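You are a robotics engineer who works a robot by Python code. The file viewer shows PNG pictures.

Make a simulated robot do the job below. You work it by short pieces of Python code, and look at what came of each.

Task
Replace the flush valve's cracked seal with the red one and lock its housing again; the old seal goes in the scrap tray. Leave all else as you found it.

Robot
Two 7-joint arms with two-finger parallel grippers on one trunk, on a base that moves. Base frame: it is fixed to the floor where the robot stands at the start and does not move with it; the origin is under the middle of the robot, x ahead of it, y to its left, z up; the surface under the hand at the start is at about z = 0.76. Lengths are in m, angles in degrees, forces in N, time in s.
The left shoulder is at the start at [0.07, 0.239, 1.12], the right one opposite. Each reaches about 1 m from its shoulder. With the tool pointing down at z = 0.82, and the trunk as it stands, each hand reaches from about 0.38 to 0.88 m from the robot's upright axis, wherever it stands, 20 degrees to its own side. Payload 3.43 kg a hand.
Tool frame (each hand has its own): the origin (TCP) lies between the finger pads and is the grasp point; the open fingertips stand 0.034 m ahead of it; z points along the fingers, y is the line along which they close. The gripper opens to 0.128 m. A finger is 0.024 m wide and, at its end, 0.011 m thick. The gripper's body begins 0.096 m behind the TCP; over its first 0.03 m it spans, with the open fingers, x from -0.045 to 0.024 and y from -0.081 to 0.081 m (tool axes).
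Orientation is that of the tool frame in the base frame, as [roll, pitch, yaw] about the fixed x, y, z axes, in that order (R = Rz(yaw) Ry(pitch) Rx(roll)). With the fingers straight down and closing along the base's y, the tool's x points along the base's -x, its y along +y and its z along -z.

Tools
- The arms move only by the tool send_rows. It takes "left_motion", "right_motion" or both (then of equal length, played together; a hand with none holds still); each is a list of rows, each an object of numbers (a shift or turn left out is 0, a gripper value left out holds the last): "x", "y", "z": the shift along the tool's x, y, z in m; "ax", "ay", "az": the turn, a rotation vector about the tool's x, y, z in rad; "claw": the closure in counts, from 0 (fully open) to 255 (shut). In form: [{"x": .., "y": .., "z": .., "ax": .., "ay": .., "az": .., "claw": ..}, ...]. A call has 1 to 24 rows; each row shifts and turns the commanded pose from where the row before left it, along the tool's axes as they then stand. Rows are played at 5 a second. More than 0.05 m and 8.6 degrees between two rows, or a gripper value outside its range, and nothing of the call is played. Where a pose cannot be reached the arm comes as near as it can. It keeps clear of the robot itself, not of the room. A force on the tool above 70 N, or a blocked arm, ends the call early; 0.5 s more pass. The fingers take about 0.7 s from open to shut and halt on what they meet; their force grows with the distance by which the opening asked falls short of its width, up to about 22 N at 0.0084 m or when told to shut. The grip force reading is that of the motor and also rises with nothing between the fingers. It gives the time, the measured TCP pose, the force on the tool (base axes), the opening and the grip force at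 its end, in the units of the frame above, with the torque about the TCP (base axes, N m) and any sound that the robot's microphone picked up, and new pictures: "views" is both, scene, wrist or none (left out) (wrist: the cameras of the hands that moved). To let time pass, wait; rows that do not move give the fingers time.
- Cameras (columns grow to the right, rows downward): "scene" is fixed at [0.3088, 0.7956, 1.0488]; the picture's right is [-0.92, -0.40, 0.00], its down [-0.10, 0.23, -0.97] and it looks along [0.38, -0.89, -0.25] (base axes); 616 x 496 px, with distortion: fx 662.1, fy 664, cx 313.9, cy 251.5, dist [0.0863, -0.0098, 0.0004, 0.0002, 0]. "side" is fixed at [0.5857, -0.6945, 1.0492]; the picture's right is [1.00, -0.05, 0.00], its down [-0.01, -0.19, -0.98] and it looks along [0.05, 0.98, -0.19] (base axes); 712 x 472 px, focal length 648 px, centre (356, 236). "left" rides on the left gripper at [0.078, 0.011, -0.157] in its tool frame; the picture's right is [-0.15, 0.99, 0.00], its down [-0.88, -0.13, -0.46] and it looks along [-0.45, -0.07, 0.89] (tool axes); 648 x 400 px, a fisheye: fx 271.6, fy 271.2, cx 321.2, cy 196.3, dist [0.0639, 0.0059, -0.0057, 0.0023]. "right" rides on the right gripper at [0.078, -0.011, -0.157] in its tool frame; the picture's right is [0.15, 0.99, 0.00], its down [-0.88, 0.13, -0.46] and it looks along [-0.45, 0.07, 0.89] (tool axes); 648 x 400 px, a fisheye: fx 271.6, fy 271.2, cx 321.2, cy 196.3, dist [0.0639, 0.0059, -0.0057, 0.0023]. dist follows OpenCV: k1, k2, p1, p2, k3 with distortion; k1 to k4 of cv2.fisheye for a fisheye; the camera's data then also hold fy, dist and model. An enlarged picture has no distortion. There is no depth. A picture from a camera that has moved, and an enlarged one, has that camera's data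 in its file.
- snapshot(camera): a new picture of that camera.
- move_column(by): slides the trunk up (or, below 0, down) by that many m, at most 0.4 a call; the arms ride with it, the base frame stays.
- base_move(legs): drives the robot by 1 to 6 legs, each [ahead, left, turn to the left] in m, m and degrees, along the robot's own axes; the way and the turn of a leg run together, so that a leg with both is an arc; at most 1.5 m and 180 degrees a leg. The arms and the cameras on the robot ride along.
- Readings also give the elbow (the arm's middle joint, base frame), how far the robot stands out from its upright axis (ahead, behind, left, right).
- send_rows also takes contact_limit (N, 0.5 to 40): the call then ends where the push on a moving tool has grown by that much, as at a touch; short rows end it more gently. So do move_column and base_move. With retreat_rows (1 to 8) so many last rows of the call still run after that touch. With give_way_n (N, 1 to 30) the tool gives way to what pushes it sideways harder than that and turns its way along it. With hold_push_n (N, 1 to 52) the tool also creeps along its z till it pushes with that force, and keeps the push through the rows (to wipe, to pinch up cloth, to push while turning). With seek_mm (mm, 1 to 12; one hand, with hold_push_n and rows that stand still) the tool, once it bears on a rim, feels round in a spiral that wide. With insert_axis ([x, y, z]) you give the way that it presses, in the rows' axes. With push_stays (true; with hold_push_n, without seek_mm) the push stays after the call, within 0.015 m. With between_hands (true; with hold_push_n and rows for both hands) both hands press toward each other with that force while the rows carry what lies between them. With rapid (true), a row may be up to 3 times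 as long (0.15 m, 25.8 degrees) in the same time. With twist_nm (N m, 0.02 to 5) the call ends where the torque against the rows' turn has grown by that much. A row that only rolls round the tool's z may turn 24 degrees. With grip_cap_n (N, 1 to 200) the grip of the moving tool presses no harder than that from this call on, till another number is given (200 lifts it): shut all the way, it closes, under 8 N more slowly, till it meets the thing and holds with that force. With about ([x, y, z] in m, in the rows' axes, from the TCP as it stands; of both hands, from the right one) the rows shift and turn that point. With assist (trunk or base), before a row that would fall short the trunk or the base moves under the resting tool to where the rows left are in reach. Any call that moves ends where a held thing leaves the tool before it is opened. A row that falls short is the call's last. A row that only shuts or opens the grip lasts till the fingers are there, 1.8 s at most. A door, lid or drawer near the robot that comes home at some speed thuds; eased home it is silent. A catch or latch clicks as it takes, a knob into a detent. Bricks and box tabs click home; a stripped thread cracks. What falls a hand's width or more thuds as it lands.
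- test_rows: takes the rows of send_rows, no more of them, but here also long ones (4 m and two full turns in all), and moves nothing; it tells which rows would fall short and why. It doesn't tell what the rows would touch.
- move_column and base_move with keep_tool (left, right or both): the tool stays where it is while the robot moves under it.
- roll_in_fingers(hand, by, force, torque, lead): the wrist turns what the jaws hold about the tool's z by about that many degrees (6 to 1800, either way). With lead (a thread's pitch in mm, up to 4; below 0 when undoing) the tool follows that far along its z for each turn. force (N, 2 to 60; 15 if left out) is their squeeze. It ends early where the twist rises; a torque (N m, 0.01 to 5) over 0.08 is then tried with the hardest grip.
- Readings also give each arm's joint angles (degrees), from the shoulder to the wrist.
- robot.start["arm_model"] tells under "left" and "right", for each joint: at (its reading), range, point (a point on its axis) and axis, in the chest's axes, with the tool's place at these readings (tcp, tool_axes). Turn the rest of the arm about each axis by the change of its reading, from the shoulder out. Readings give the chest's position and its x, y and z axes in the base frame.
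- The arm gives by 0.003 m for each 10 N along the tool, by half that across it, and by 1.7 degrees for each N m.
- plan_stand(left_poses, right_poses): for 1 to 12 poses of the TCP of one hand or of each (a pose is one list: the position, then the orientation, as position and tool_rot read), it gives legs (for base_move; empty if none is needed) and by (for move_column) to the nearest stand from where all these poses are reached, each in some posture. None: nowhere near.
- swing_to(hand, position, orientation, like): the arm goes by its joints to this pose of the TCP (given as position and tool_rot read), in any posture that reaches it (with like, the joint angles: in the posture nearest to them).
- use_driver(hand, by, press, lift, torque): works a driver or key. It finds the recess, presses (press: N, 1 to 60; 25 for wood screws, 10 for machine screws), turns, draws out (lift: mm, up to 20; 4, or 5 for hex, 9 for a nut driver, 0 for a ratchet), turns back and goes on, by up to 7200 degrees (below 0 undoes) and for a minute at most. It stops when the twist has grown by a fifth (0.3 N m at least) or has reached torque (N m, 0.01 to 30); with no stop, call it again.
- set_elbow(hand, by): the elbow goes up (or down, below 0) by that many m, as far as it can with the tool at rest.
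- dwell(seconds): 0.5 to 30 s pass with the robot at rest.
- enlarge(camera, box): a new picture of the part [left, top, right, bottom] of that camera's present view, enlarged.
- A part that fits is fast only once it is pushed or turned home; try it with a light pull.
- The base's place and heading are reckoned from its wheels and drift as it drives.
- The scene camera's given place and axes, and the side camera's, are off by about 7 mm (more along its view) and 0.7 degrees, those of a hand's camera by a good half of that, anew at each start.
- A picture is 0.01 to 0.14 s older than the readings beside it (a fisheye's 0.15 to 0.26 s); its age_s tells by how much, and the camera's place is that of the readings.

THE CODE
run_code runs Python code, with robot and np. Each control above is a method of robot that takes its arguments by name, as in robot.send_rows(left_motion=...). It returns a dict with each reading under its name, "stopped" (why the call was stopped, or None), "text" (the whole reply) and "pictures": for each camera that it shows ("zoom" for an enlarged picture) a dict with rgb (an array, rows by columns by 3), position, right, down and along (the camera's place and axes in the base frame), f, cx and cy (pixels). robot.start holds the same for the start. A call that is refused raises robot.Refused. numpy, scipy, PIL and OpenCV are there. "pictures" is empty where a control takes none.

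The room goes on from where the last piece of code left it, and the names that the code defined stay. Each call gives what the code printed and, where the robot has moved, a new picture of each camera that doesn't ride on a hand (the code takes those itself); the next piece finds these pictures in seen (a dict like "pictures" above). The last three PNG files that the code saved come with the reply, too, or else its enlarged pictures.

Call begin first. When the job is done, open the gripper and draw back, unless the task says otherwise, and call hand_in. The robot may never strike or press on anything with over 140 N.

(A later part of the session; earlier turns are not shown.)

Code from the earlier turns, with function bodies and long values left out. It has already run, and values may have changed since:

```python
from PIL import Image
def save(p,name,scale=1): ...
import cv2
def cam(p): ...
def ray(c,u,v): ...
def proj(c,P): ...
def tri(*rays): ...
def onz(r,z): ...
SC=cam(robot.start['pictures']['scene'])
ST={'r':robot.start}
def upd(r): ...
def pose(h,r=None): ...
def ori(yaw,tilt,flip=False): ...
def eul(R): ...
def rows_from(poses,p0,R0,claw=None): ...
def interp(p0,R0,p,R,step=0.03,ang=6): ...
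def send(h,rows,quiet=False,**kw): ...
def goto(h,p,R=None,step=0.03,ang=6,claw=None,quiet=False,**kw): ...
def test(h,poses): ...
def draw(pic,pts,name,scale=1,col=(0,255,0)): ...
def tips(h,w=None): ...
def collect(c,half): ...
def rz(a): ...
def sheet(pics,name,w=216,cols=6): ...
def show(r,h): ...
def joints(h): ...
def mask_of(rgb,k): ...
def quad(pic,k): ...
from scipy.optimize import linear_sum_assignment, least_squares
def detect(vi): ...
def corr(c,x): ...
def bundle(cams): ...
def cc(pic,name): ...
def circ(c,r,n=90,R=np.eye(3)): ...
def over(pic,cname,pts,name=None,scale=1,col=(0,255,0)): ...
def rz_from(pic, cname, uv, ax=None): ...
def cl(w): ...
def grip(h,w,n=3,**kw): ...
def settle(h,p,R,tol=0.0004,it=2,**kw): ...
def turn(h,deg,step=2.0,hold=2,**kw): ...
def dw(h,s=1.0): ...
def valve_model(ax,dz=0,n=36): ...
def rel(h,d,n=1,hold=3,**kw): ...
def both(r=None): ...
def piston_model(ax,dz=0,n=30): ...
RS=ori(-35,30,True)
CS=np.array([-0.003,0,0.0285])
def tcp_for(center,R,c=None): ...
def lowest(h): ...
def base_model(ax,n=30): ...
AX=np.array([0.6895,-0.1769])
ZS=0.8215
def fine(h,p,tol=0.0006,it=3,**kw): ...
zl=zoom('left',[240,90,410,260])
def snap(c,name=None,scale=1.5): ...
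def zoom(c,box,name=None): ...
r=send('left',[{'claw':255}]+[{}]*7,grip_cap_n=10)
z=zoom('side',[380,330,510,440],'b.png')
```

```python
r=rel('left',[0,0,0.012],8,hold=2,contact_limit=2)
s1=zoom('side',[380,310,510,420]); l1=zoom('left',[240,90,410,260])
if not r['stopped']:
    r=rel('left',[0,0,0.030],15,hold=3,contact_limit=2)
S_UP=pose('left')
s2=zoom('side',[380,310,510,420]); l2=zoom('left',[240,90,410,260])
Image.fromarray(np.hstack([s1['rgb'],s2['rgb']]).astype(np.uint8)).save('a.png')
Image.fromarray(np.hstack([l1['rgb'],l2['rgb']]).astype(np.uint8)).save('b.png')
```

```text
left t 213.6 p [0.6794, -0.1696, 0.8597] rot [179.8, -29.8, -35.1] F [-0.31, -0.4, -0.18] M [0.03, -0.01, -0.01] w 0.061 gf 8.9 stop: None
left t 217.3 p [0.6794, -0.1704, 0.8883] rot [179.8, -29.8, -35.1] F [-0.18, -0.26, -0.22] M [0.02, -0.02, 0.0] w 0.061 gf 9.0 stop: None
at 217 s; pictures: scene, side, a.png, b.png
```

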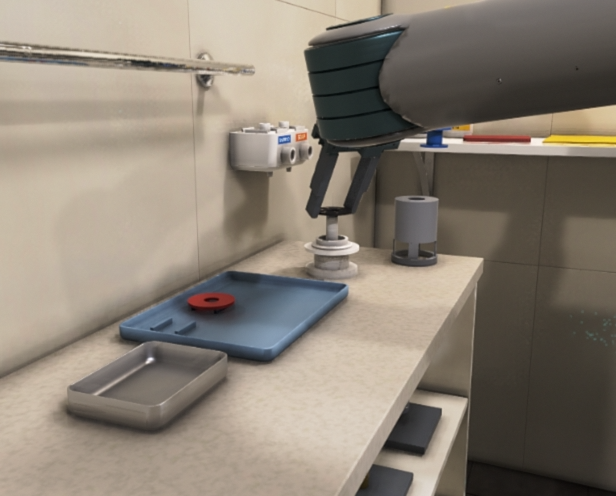

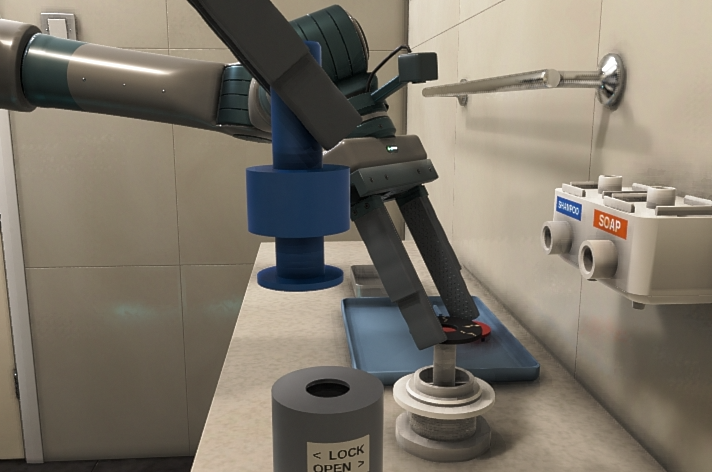

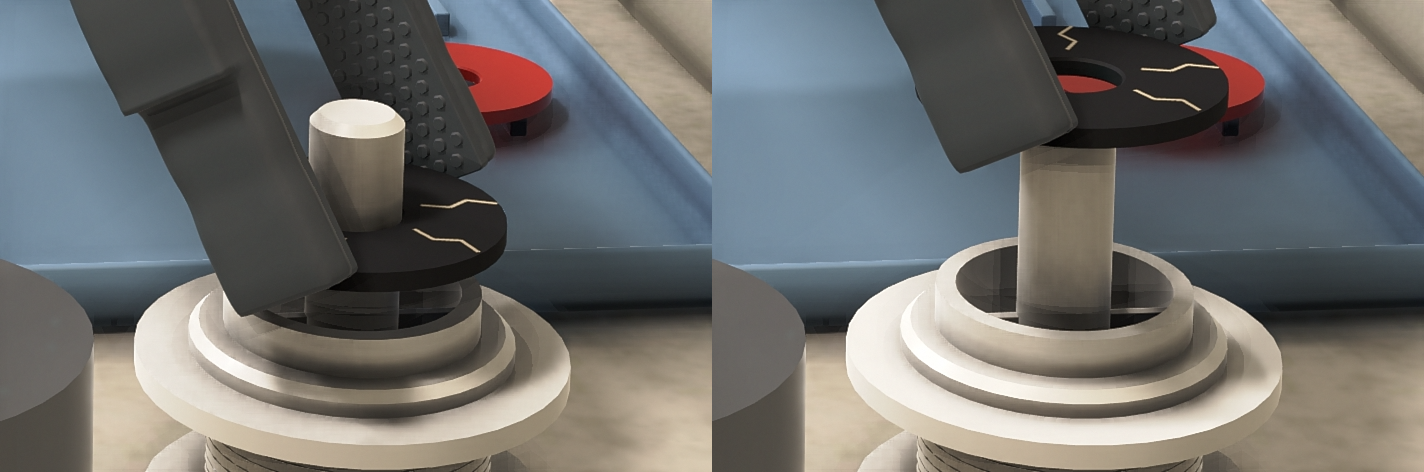

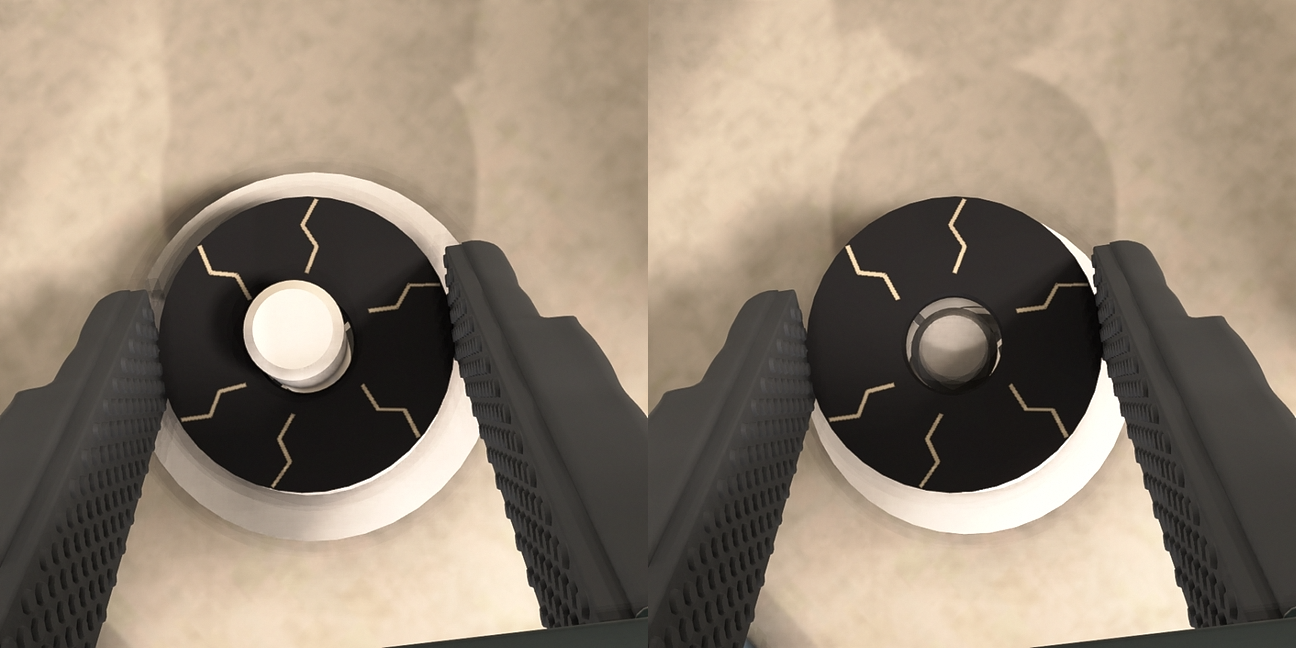

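```python
SCc=cc(SC,'scene')
for n,(u,v) in dict(a=(150,341),b=(229,353),c=(155,407),d=(66,387)).items(): print('scrap',n,onz(ray(SCc,u,v),0.787))
r=rel('left',[0,0,0.03],3,hold=0)
R0_=ori(0,30,True)
r=goto('left',[0.66,0.07,0.91],ori(-15,30,True),step=0.025); joints('left')
r=goto('left',tcp_for([0.675,0.315,0.86],R0_),R0_,step=0.025); joints('left'); r=dw('left',0.5)
ps=snap('left','a.png',2)
```

```text
scrap a [0.731  0.2453 0.787 ]
scrap b [0.6369 0.2412 0.787 ]
scrap c [0.6347 0.3683 0.787 ]
scrap d [0.7315 0.3664 0.787 ]
left t 218.4 p [0.6801, -0.17, 0.9196] rot [179.8, -29.8, -35.1] F [0.6, 0.7, -0.5] M [0.01, 0.03, 0.0] w 0.061 gf 8.6 stop: None
left t 220.9 p [0.6604, 0.0686, 0.909] rot [179.8, -30.4, -14.8] F [-0.5, 0.4, 0.1] M [-0.02, 0.0, 0.04] w 0.061 gf 8.4 stop: None
left [80.4, 29.8, -78.0, 111.7, -122.8, 86.3, 64.1] elbow [0.4565, 0.4262, 1.0606]
left t 223.5 p [0.6611, 0.3168, 0.8854] rot [179.8, -29.8, 0.3] F [0.5, 0.5, -0.3] M [0.01, 0.0, -0.01] w 0.061 gf 7.8 stop: None
left [75.8, 56.4, -75.2, 114.0, -121.0, 79.1, 57.7] elbow [0.327, 0.5763, 1.0654]
left t 224.0 p [0.6608, 0.3171, 0.8854] rot [179.8, -29.8, 0.3] F [-0.43, -0.14, -0.25] M [-0.02, 0.0, -0.03] w 0.061 gf 8.2 stop: None
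at 224 s; pictures: scene, side, a.png
```

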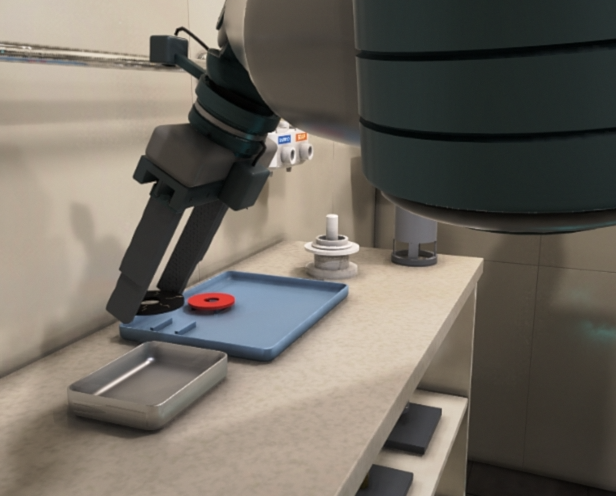

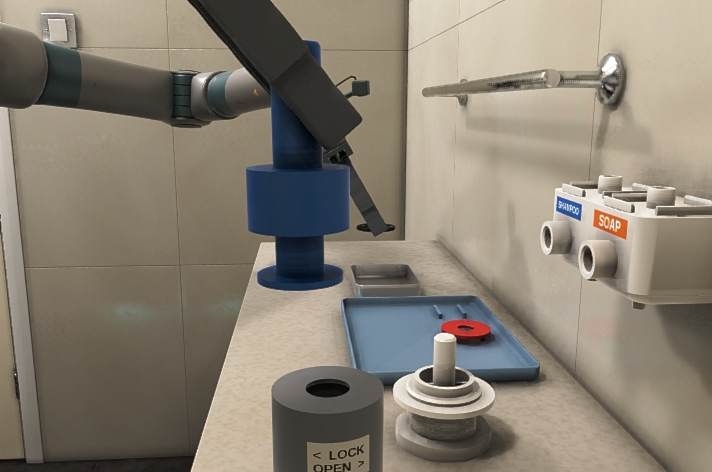

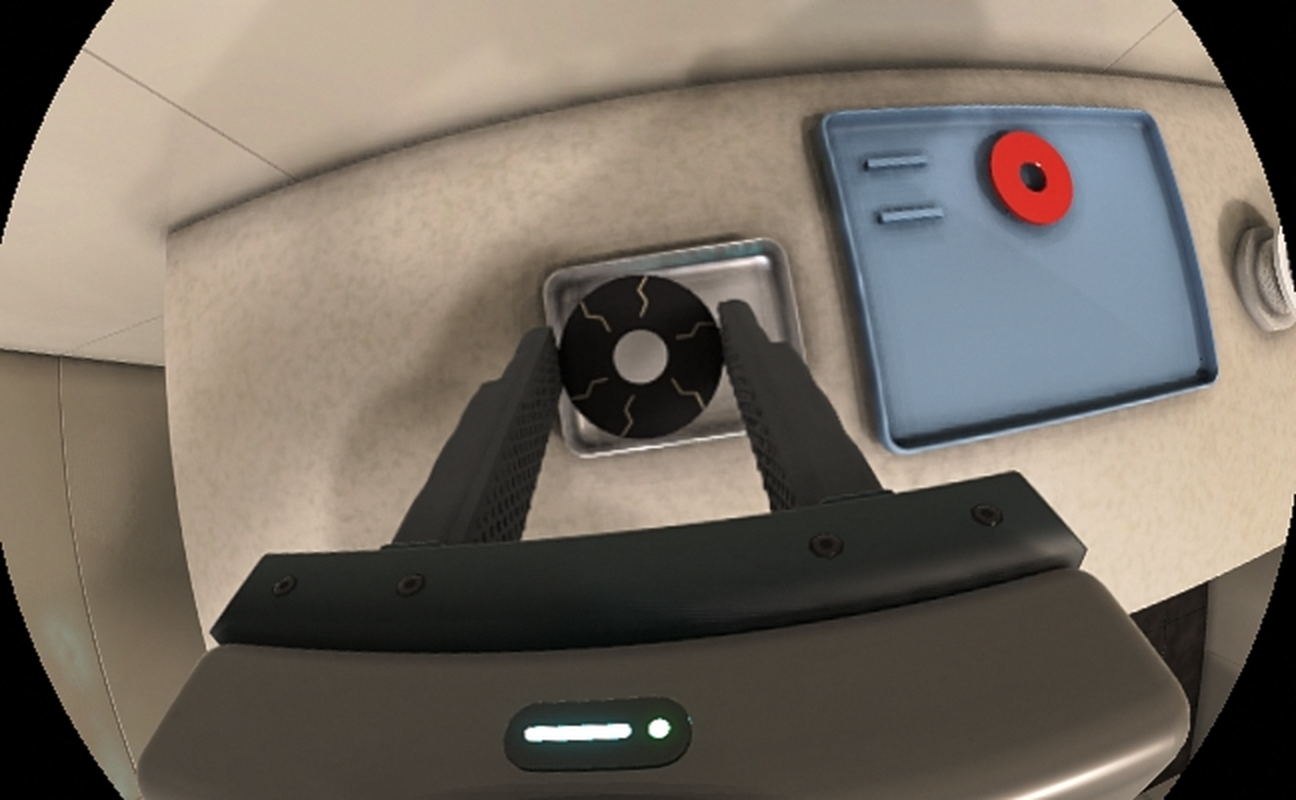

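```python
c=cc(ps,'left'); Q=[onz(ray(c,u/2,v/2),0.787) for u,v in[(541,273),(783,233),(818,420),(568,461)]]
print(np.array(Q)); TC=np.mean(Q,0); print(TC)
print('red',onz(ray(c,1032/2,177/2),0.7755))
TC=np.array([(TC[0]+0.6835)/2,(TC[1]+0.305)/2])
r=goto('left',tcp_for([*TC,0.83],R0_),R0_,step=0.015)
r=goto('left',tcp_for([*TC,0.783],R0_),R0_,step=0.006,contact_limit=3)
if not r['stopped']: r=rel('left',[0,0,-0.016],16,hold=2,contact_limit=2)
print('lowest',lowest('left')); joints('left')
zoom('left',[200,80,440,300],'a.png')
zoom('scene',[50,300,250,440],'b.png')
```

```text
[[0.7319 0.3669 0.787 ]
 [0.7352 0.2381 0.787 ]
 [0.6365 0.2355 0.787 ]
 [0.6324 0.3643 0.787 ]]
[0.684  0.3012 0.787 ]
red [0.7631 0.0662 0.7755]
left t 225.8 p [0.6735, 0.303, 0.8569] rot [-179.9, -30.1, -0.4] F [-0.2, -0.5, 0.6] M [0.01, 0.04, 0.04] w 0.061 gf 8.2 stop: None
left t 228.2 p [0.6712, 0.3022, 0.8101] rot [-179.9, -30.2, 0.0] F [-1.2, -0.3, 0.4] M [-0.02, -0.02, -0.03] w 0.061 gf 8.7 stop: None
left t 231.3 p [0.6707, 0.3022, 0.7993] rot [-180.0, -30.2, 0.1] F [-0.2, 0.1, 1.0] M [0.0, -0.04, 0.01] w 0.061 gf 8.4 stop: stopped in row 13 (left hand): the force on the tool changed by as much as was asked; the commanded pose now lies on the row's line, as far along as the tool got
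   > stopped in row 13 (left hand): the force on the tool changed by as much as was asked; the commanded pose now lies on the row's line, as far along as the tool got
lowest 0.7638784173740112
left [69.3, 53.3, -79.1, 110.5, -129.6, 72.8, 60.6] elbow [0.3359, 0.5643, 1.0197]
at 231 s; pictures: scene, side, a.png, b.png
```

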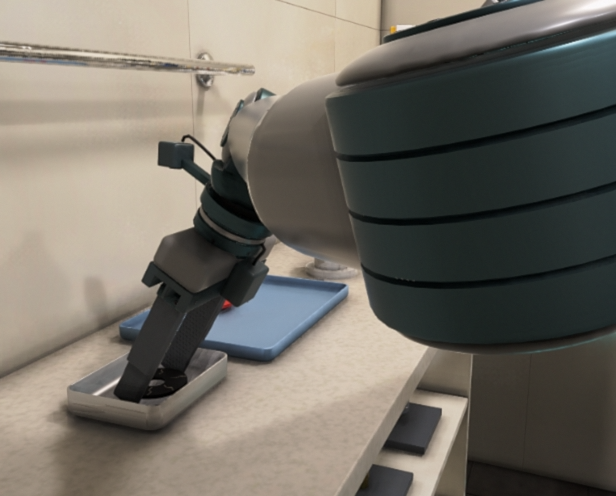

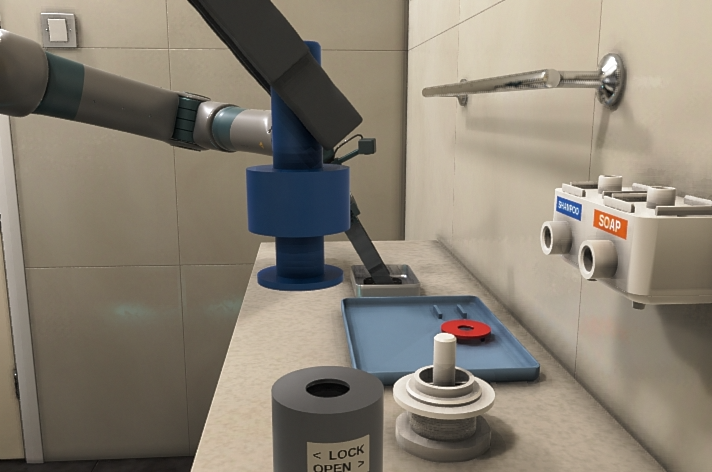

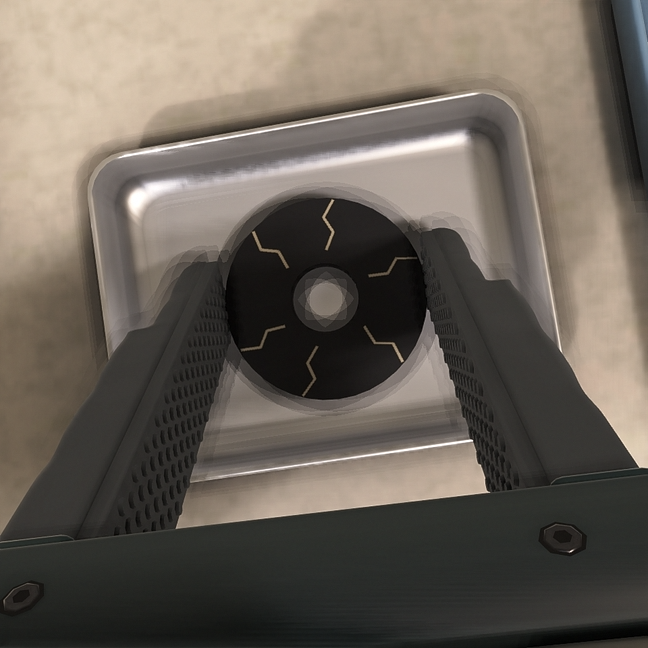

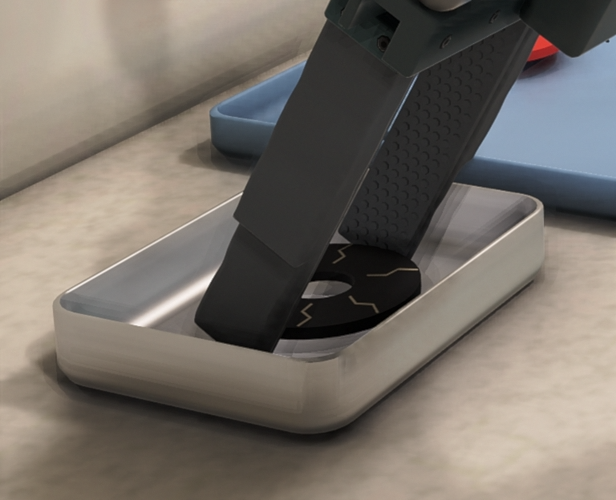

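```python
r=rel('left',[0,0,0.001],1,hold=1)
r=send('left',[{'claw':cl(0.070)},{},{},{},{}])
r=rel('left',[0,0,0.06],6,hold=1)
zoom('left',[200,80,440,300],'a.png')
RED=np.array([0.7638,0.0668,0.7743])
r=goto('left',tcp_for([0.70,0.12,0.83],R0_),R0_,step=0.025,claw=cl(0.082))
r=goto('left',tcp_for([*RED[:2],0.805],R0_),R0_,step=0.012,contact_limit=5); r=dw('left',0.6); joints('left')
zl=zoom('left',[240,90,410,260]); over(zl,'left',[circ(RED+[0,0,0.002],0.031,40),circ(RED+[0,0,0.002],0.0105,20),tips('left')],'b.png',1.3)
```

```text
left t 232.1 p [0.6714, 0.3028, 0.8] rot [-179.9, -30.2, 0.0] F [0.2, 0.7, -0.1] M [0.0, -0.02, 0.01] w 0.061 gf 8.1 stop: None
left t 233.4 p [0.6721, 0.3016, 0.8] rot [-179.7, -30.0, 0.0] F [0.11, -0.33, -0.12] M [0.01, 0.0, 0.01] w 0.0697 gf 0.1 stop: None
left t 235.1 p [0.6714, 0.3025, 0.8617] rot [-179.7, -30.0, 0.0] F [-0.9, 0.7, -0.1] M [0.02, -0.01, -0.01] w 0.0697 gf 0.0 stop: None
left t 237.2 p [0.6898, 0.1203, 0.8557] rot [179.9, -30.2, 0.2] F [-0.2, -1.1, 0.0] M [-0.03, 0.03, -0.01] w 0.0819 gf 0.0 stop: None
left t 241.3 p [0.7503, 0.0657, 0.83] rot [180.0, -30.0, 0.1] F [-0.1, 0.3, -0.1] M [-0.02, -0.03, 0.02] w 0.0819 gf 0.0 stop: None
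left t 241.9 p [0.7506, 0.0655, 0.8303] rot [180.0, -30.0, 0.1] F [0.03, -0.15, 0.17] M [-0.01, 0.0, -0.01] w 0.0819 gf 0.0 stop: None
left [75.8, 21.2, -80.0, 90.1, -131.0, 82.8, 67.9] elbow [0.4702, 0.3672, 1.0185]
at 242 s; pictures: scene, side, a.png, b.png
```

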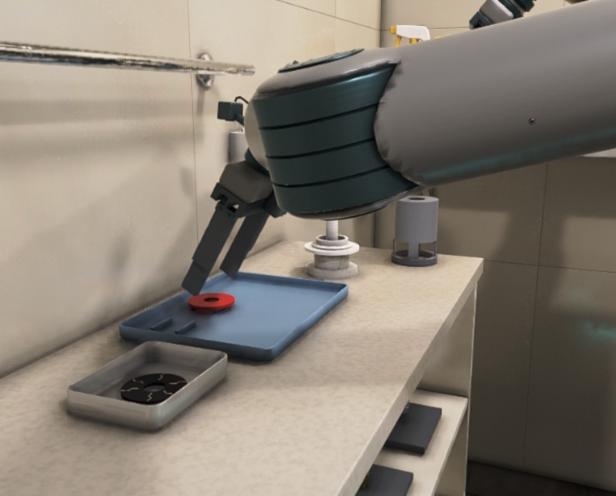

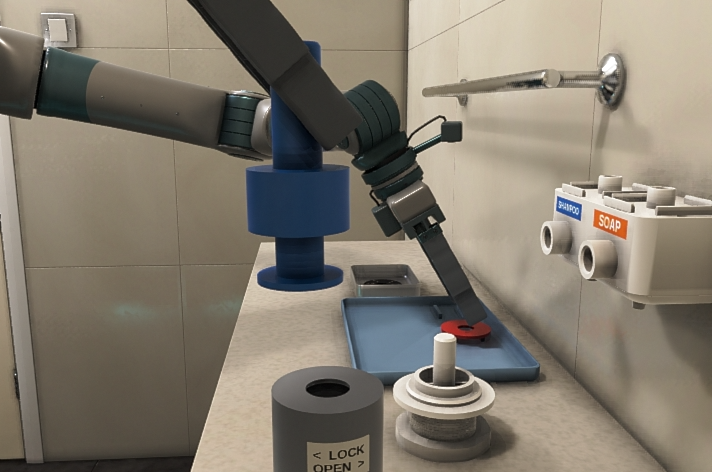

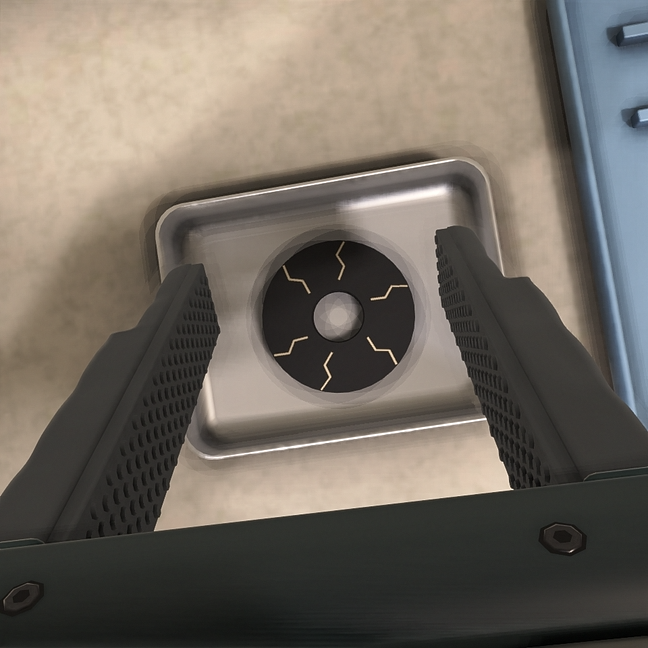

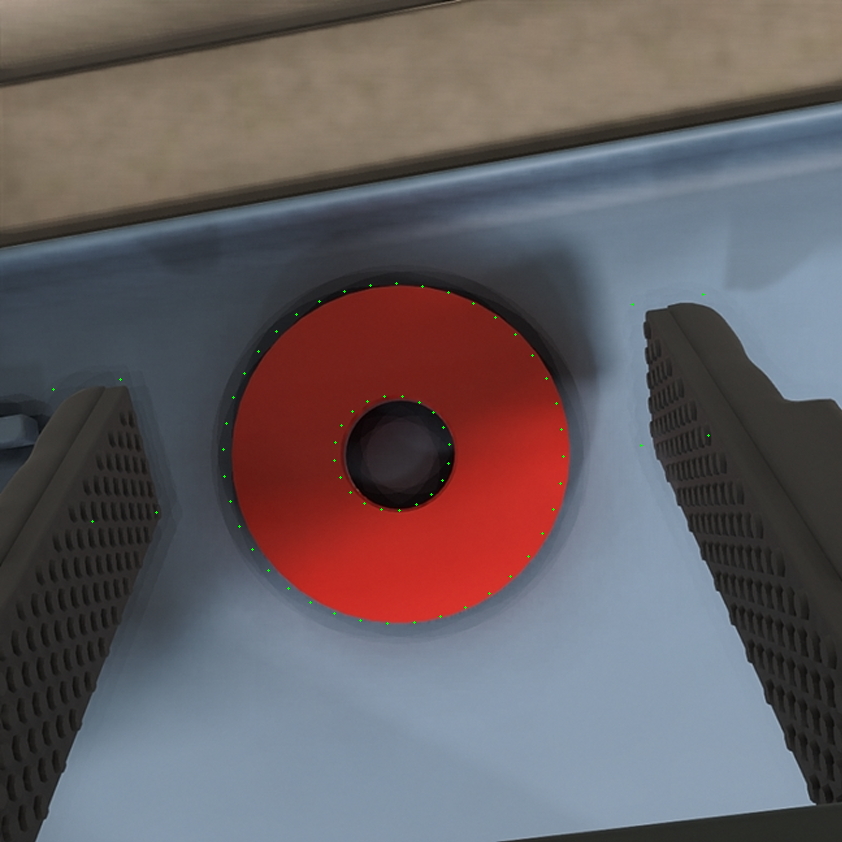

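```python
def rays_px(c,UV):
    UV=np.asarray(UV,float); f=c['f']; fy=c.get('fy',f)
    D=np.array(c['along'])[None]+((UV[:,0]-c['cx'])/f)[:,None]*np.array(c['right'])[None]+((UV[:,1]-c['cy'])/fy)[:,None]*np.array(c['down'])[None]
    return D
def fit_circle(c,UV,r,C0,fixz=False,n=(0,0,1)):
    D=rays_px(c,UV); o=np.array(c['position']); n=np.array(n,float)
    def res(x):
        C=np.array([x[0],x[1],C0[2]]) if fixz else x[:3]; rr=x[2] if fixz else r
        P=o+D*(((C-o)@n)/(D@n))[:,None]
        return (np.linalg.norm(P-C,axis=1)-rr)*1000
    x0=np.array([C0[0],C0[1],r]) if fixz else np.array(C0,float)
    s=least_squares(res,x0,loss='soft_l1',f_scale=0.3,x_scale=0.001)
    s=least_squares(res,s.x,loss='cauchy',f_scale=0.1,x_scale=0.001)
    return s.x,float(np.median(np.abs(s.fun)))
def outer(m):
    cs,_=cv2.findContours(m.astype(np.uint8),cv2.RETR_EXTERNAL,cv2.CHAIN_APPROX_NONE)
    return max(cs,key=cv2.contourArea)[:,0].astype(float)
def incam(c,P): 
    return np.stack([c['right'],c['down'],c['along']])@(np.array(P)-c['position'])
def outcam(c,q): return c['position']+np.stack([c['right'],c['down'],c['along']]).T@q
def redmask(pic):
    hsv=cv2.cvtColor(pic['rgb'].astype(np.uint8),cv2.COLOR_RGB2HSV).astype(int)
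    return ((hsv[...,0]<7)|(hsv[...,0]>170))&(hsv[...,1]>130)&(hsv[...,2]>45)
c2=cc(l2,'left'); g=cv2.GaussianBlur(l2['rgb'].astype(np.uint8),(0,0),1).mean(2)
m=(g<45); m=cv2.morphologyEx(m.astype(np.uint8),cv2.MORPH_OPEN,np.ones((3,3)))
UV=outer(m); UV=UV[(np.abs(np.linalg.norm(UV-[307,345],axis=1)-147)<6)&(np.abs(UV[:,1]-345)>95)]
C,e=fit_circle(c2,UV,0.0308,[0.689,-0.177,0.865]); QREF=incam(c2,C); print('old',C,e,QREF,len(UV))
def red_now():
    zl=zoom('left',[240,90,410,260]); c=cc(zl,'left')
    C,e=fit_circle(c,outer(redmask(zl)),0.0308,outcam(c,QREF))
    d=C-outcam(c,QREF); print('red top centre',C,'res',round(e,3),'move mm',d*1000)
    return zl,C,d
zl,C,d=red_now()
r=rel('left',[d[0],d[1],-0.022],11,hold=3,contact_limit=3)
zl,C,d=red_now(); print('lowest',lowest('left'))
save(zl,'a.png'); zoom('side',[420,285,520,360],'b.png')
```

```text
old [ 0.6891 -0.1772  0.8604] 0.04941966685234958 [-0.0009 -0.0139  0.2015] 226
red top centre [0.7637 0.0655 0.7755] res 0.057 move mm [  1.9315   1.1781 -27.223 ]
left t 244.8 p [0.7527, 0.0667, 0.8091] rot [180.0, -30.0, 0.1] F [-0.05, -0.32, -0.24] M [0.0, 0.0, 0.01] w 0.0819 gf 0.1 stop: None
red top centre [0.7625 0.0651 0.7772] res 0.052 move mm [ 0.1684 -0.3945 -5.9312]
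lowest 0.7736551362713291
at 245 s; pictures: scene, side, a.png, b.png
```

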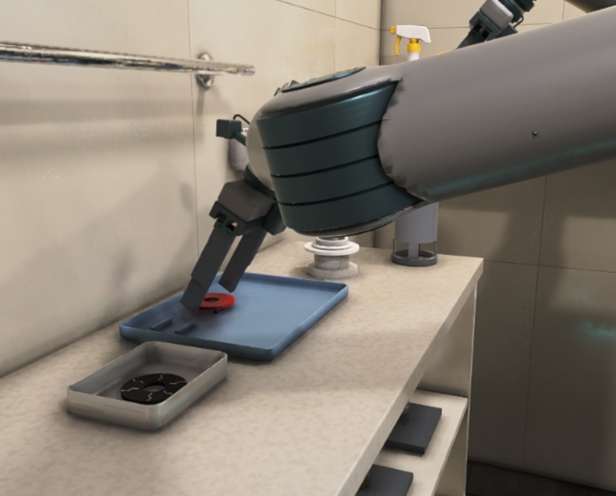

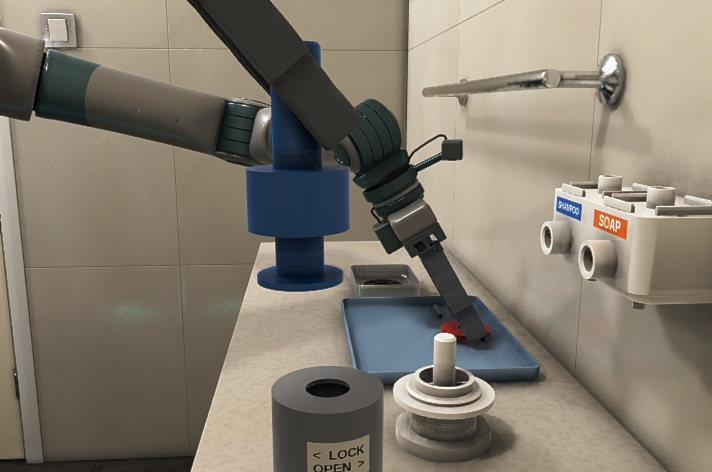

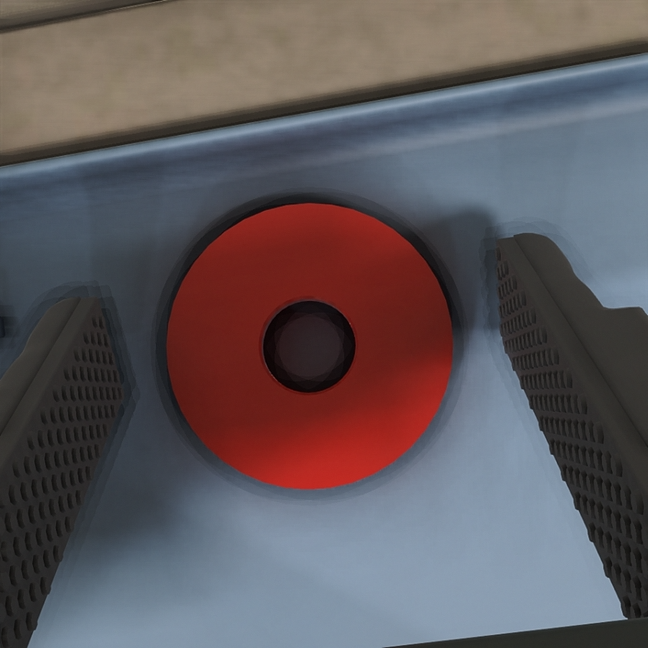

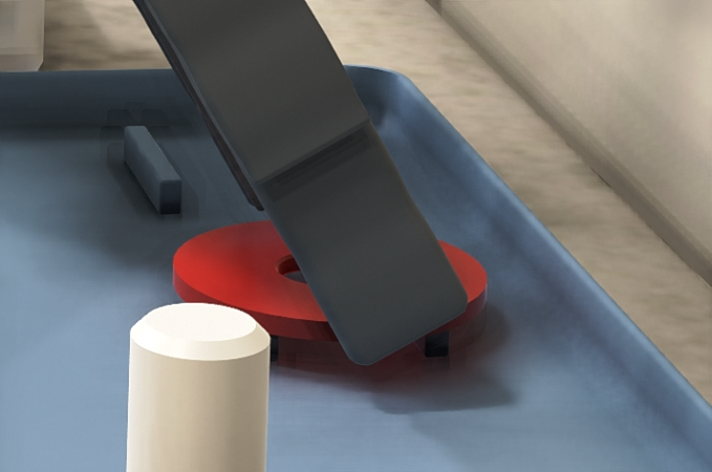

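```python
r=rel('left',[0.0001,-0.0004,-0.0065],7,hold=3,contact_limit=2)
if r['stopped']: r=rel('left',[0,0,0.001],1)
zl,C,d=red_now(); print('lowest',lowest('left'))
r=grip('left',0.069)
r=send('left',[{'claw':255}]+[{}]*7,grip_cap_n=10)
zl,C,d=red_now(); sa=zoom('side',[420,285,520,360])
r=rel('left',[0,0,0.015],6,hold=3,contact_limit=3)
zl,C,d=red_now(); save(zl,'a.png'); sb=zoom('side',[420,285,520,360])
Image.fromarray(np.hstack([sa['rgb'],sb['rgb']]).astype(np.uint8)).save('b.png')
```

```text
left t 247.1 p [0.7532, 0.0654, 0.8029] rot [180.0, -30.0, 0.1] F [-0.26, 0.11, -0.06] M [-0.02, -0.01, -0.01] w 0.0819 gf 0.0 stop: None
red top centre [0.7634 0.0672 0.7767] res 0.054 move mm [-0.1191 -0.0098  1.0391]
lowest 0.767455136271329
left t 248.7 p [0.7535, 0.0651, 0.8027] rot [-179.9, -29.9, 0.0] F [0.05, 0.11, -0.18] M [-0.03, 0.02, 0.0] w 0.0685 gf 0.1 stop: None
left t 251.6 p [0.7532, 0.0655, 0.8024] rot [-179.8, -29.6, -0.1] F [0.01, -0.22, -0.09] M [0.0, -0.04, -0.04] w 0.0616 gf 8.6 stop: None
red top centre [0.7643 0.0654 0.7754] res 0.085 move mm [ 0.3706 -0.1677  1.9409]
left t 253.6 p [0.753, 0.0667, 0.8171] rot [-179.8, -29.6, -0.1] F [-0.03, 0.13, 0.26] M [0.0, -0.03, 0.02] w 0.0616 gf 9.1 stop: None
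red top centre [0.7629 0.0663 0.7914] res 0.103 move mm [ 0.4085 -0.1605  1.7488]
at 254 s; pictures: scene, side, a.png, b.png
```

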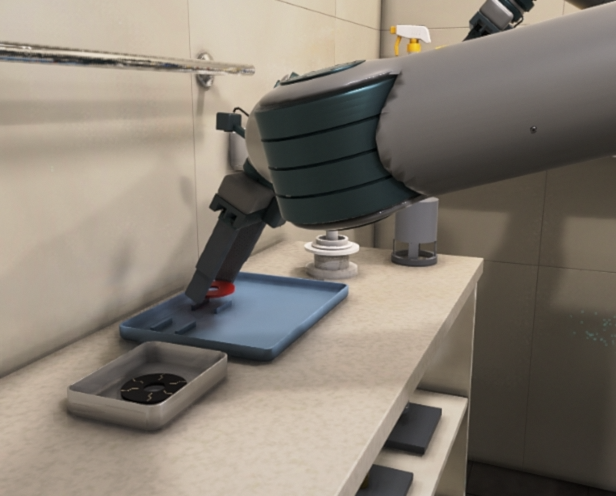

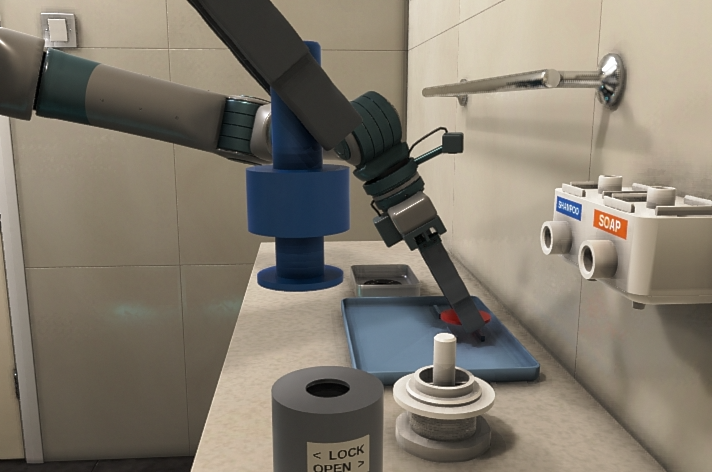

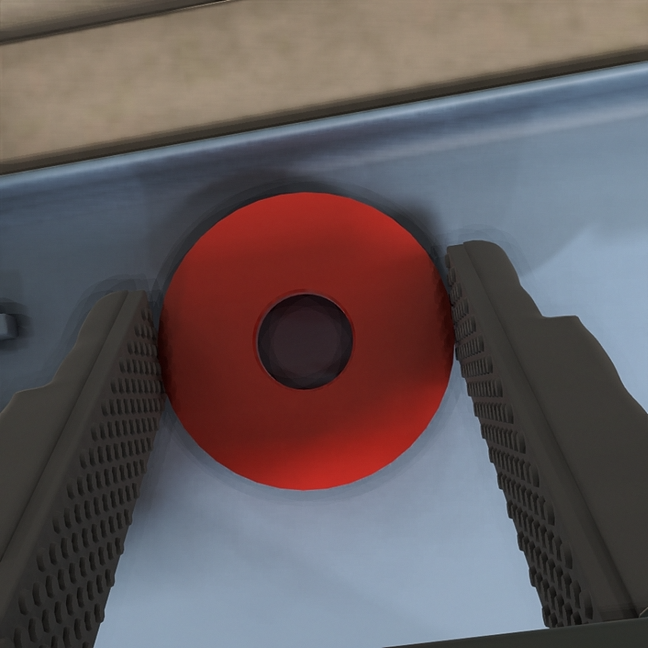

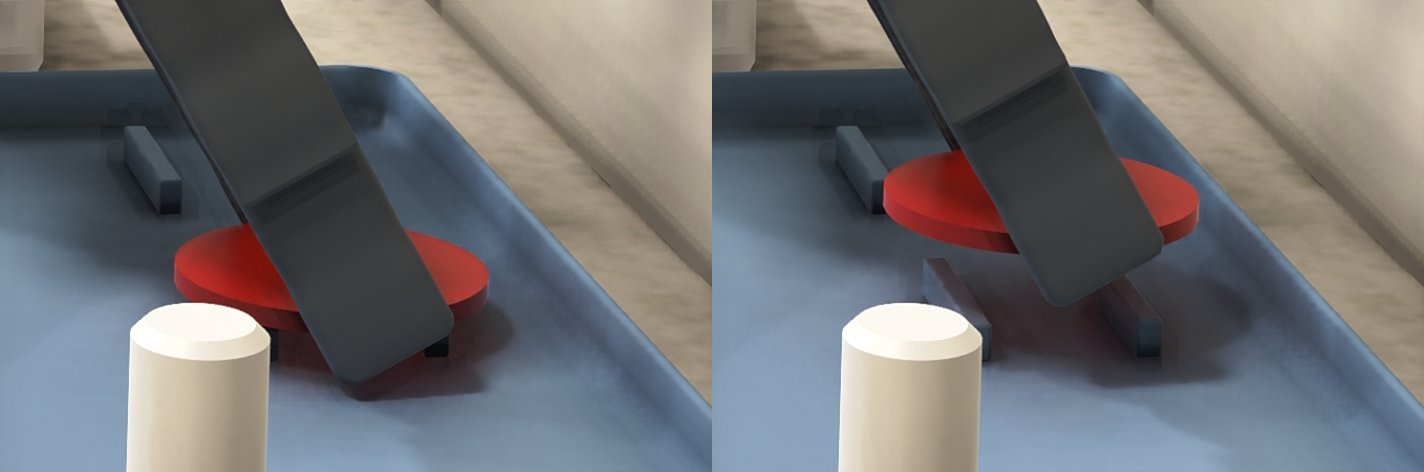

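```python
r=goto('left',[0.68,0.05,0.85],R0_,step=0.02)
r=goto('left',[0.665,-0.04,0.915],ori(-20,30,True),step=0.02)
r=goto('left',[0.6794,-0.1698,0.912],RS,step=0.02); joints('left')
r=goto('left',[0.6794,-0.1698,0.896],RS,step=0.004,contact_limit=2); r=dw('left',0.6)
zl,C,d=red_now(); za=zoom('left',[295,150,345,200],'a.png')
zs_=zoom('side',[380,290,510,400],'b.png'); zoom('scene',[290,170,380,270],'c.png')
```

```text
left t 255.1 p [0.6796, 0.0494, 0.8499] rot [179.7, -29.9, 0.2] F [0.0, 0.1, -0.1] M [0.04, 0.01, -0.02] w 0.0616 gf 8.2 stop: None
left t 257.0 p [0.6642, -0.0391, 0.9149] rot [-179.7, -30.1, -20.3] F [0.2, 0.3, 0.5] M [0.06, 0.01, 0.04] w 0.0616 gf 8.0 stop: None
left t 259.0 p [0.6789, -0.1699, 0.9132] rot [179.9, -30.3, -34.9] F [0.4, 0.1, 0.2] M [0.03, 0.01, 0.04] w 0.0616 gf 8.0 stop: None
left [82.1, 2.2, -78.6, 85.2, -121.0, 79.1, 46.7] elbow [0.4963, 0.2259, 1.0651]
left t 260.7 p [0.6786, -0.1688, 0.8957] rot [-179.9, -30.0, -35.3] F [-0.2, -0.2, 0.0] M [0.0, -0.01, -0.02] w 0.0616 gf 8.2 stop: None
left t 261.3 p [0.6797, -0.1689, 0.896] rot [-179.7, -29.4, -35.5] F [0.01, -0.21, -0.21] M [0.01, -0.01, -0.02] w 0.0616 gf 8.1 stop: None
red top centre [ 0.6886 -0.1759  0.8696] res 0.063 move mm [ 0.272  -0.307   1.4052]
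at 261 s; pictures: scene, side, a.png, b.png, c.png
```

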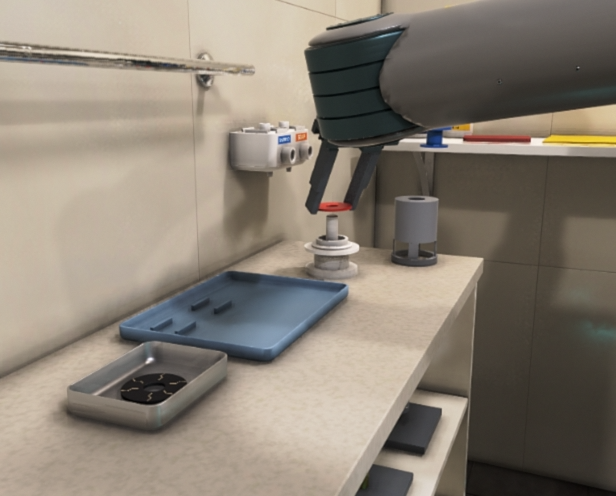

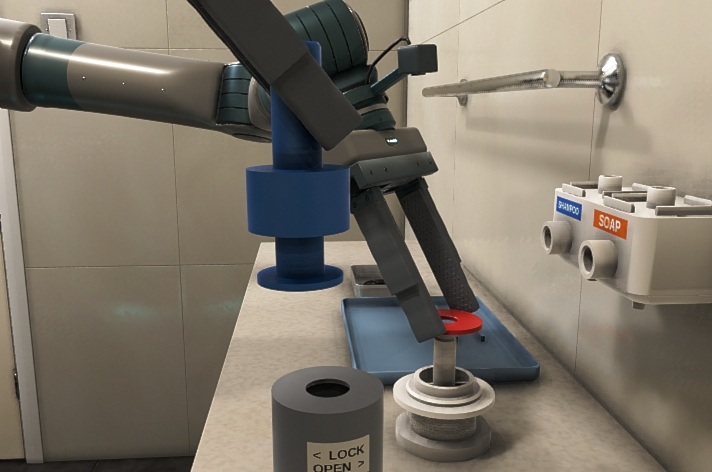

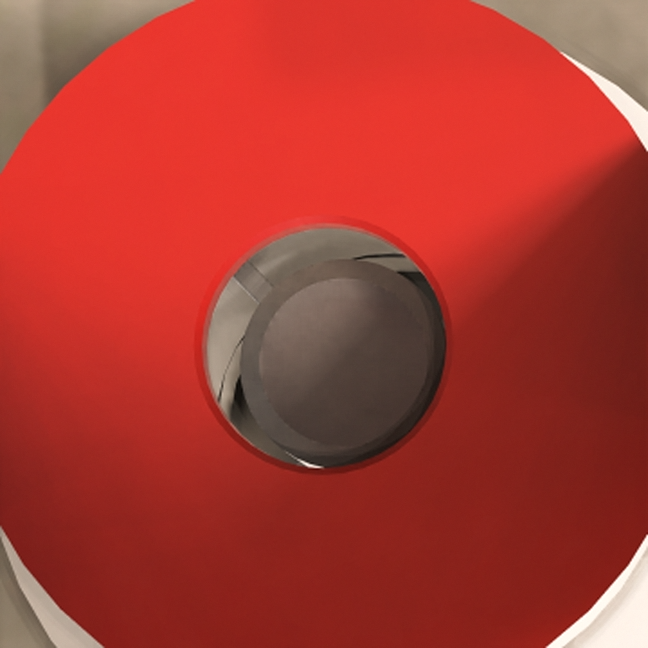

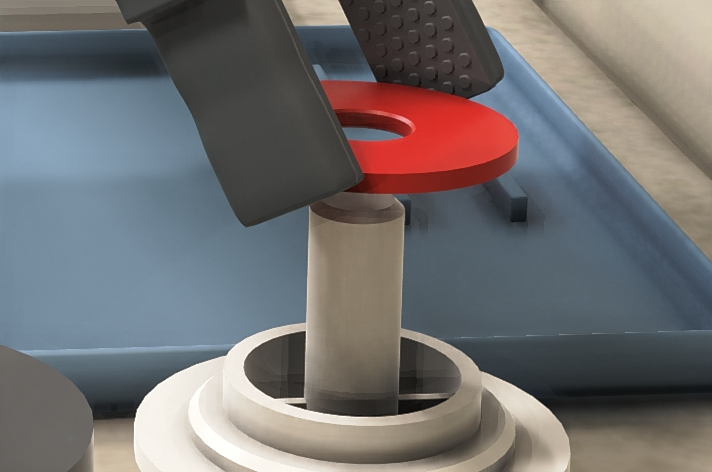

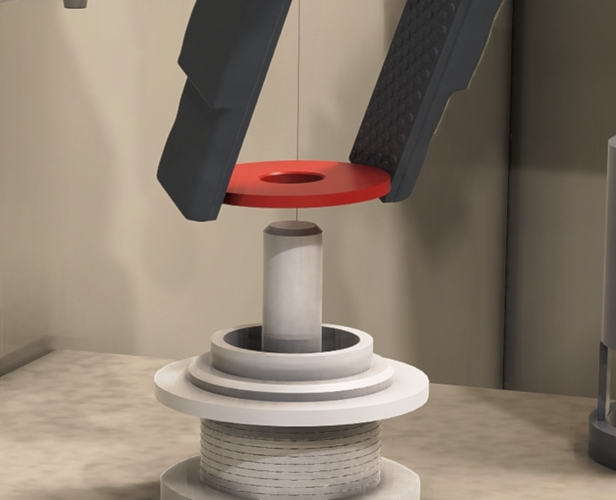

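```python
c=cc(za,'left'); Hc=onz(ray(c,324,344),C[2]); Pc=onz(ray(c,345,361),C[2]-0.013); print(Hc,Pc,(Pc-Hc)*1000)
e=Pc-Hc
r=rel('left',[e[0],e[1],-0.006],4,hold=3,contact_limit=1.5)
za=zoom('left',[295,150,345,200],'a.png'); zl,C,d=red_now()
zs_=zoom('side',[380,290,510,400],'b.png')
```

```text
[ 0.6885 -0.1759  0.8696] [ 0.6878 -0.1765  0.8566] [ -0.6403  -0.5393 -13.    ]
left t 262.8 p [0.6791, -0.1693, 0.8889] rot [-179.7, -29.5, -35.5] F [0.28, -0.26, -0.03] M [-0.01, 0.01, -0.04] w 0.0616 gf 8.5 stop: None
red top centre [ 0.688  -0.1761  0.8626] res 0.065 move mm [ 0.2805 -0.3051  1.4166]
at 263 s; pictures: scene, side, a.png, b.png
```

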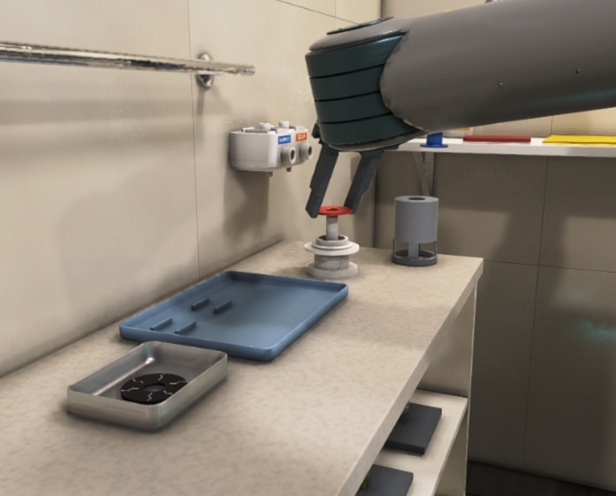

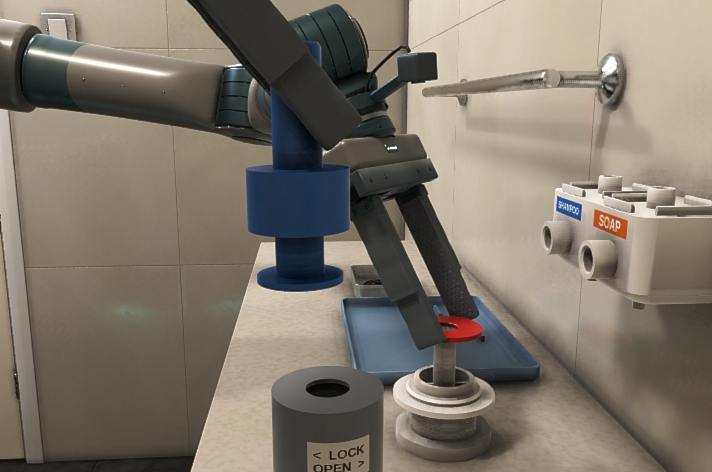

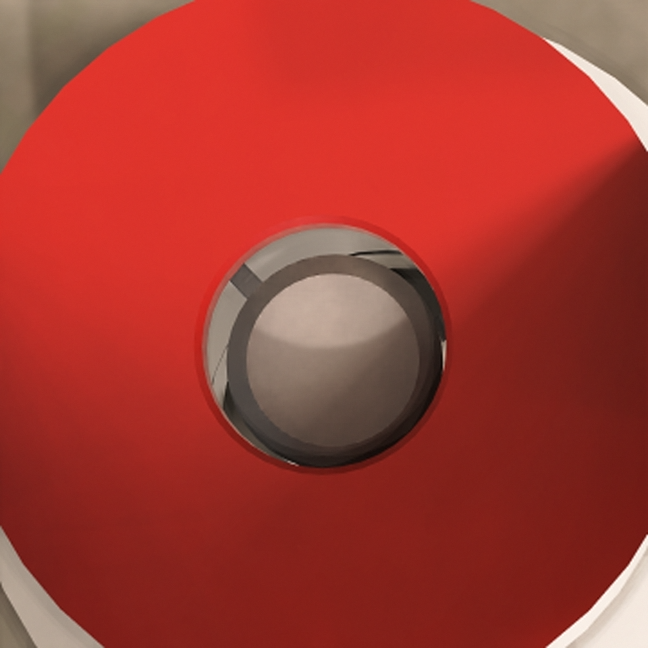

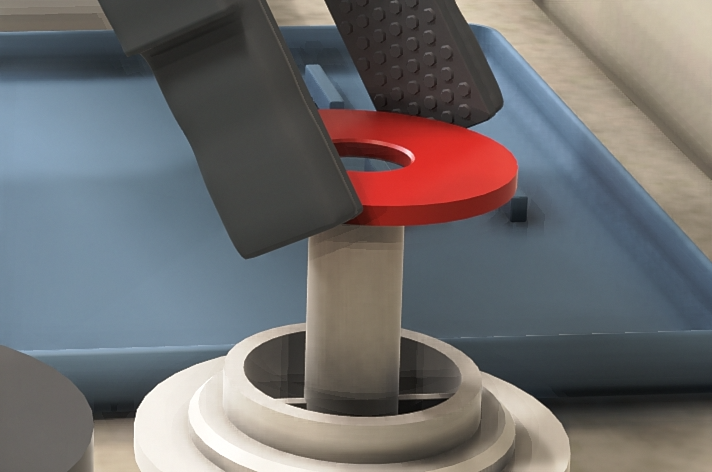

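```python
c=cc(za,'left'); Hc=onz(ray(c,324,344),C[2]); Pc=onz(ray(c,333,360),C[2]-0.007); e=Pc-Hc; print(e*1000)
r=rel('left',[e[0],e[1],0],1,hold=1,quiet=True)
r=rel('left',[0,0,-0.014],14,hold=3,contact_limit=1.5)
za=zoom('left',[295,150,345,200],'a.png'); zl,C,d=red_now()
zs_=zoom('side',[380,310,510,420],'b.png')
```

```text
[-0.6026  0.2533 -7.    ]
left t 265.8 p [0.6798, -0.1702, 0.8807] rot [-179.8, -29.4, -35.5] F [0.6, 0.2, -0.3] M [-0.03, 0.0, 0.04] w 0.0616 gf 8.9 stop: stopped in row 10 (left hand): the force on the tool changed by as much as was asked; the commanded pose now lies on the row's line, as far along as the tool got
   > stopped in row 10 (left hand): the force on the tool changed by as much as was asked; the commanded pose now lies on the row's line, as far along as the tool got
red top centre [ 0.688  -0.1771  0.8558] res 0.062 move mm [ 0.2762 -0.2963  1.4954]
at 266 s; pictures: scene, side, a.png, b.png
```

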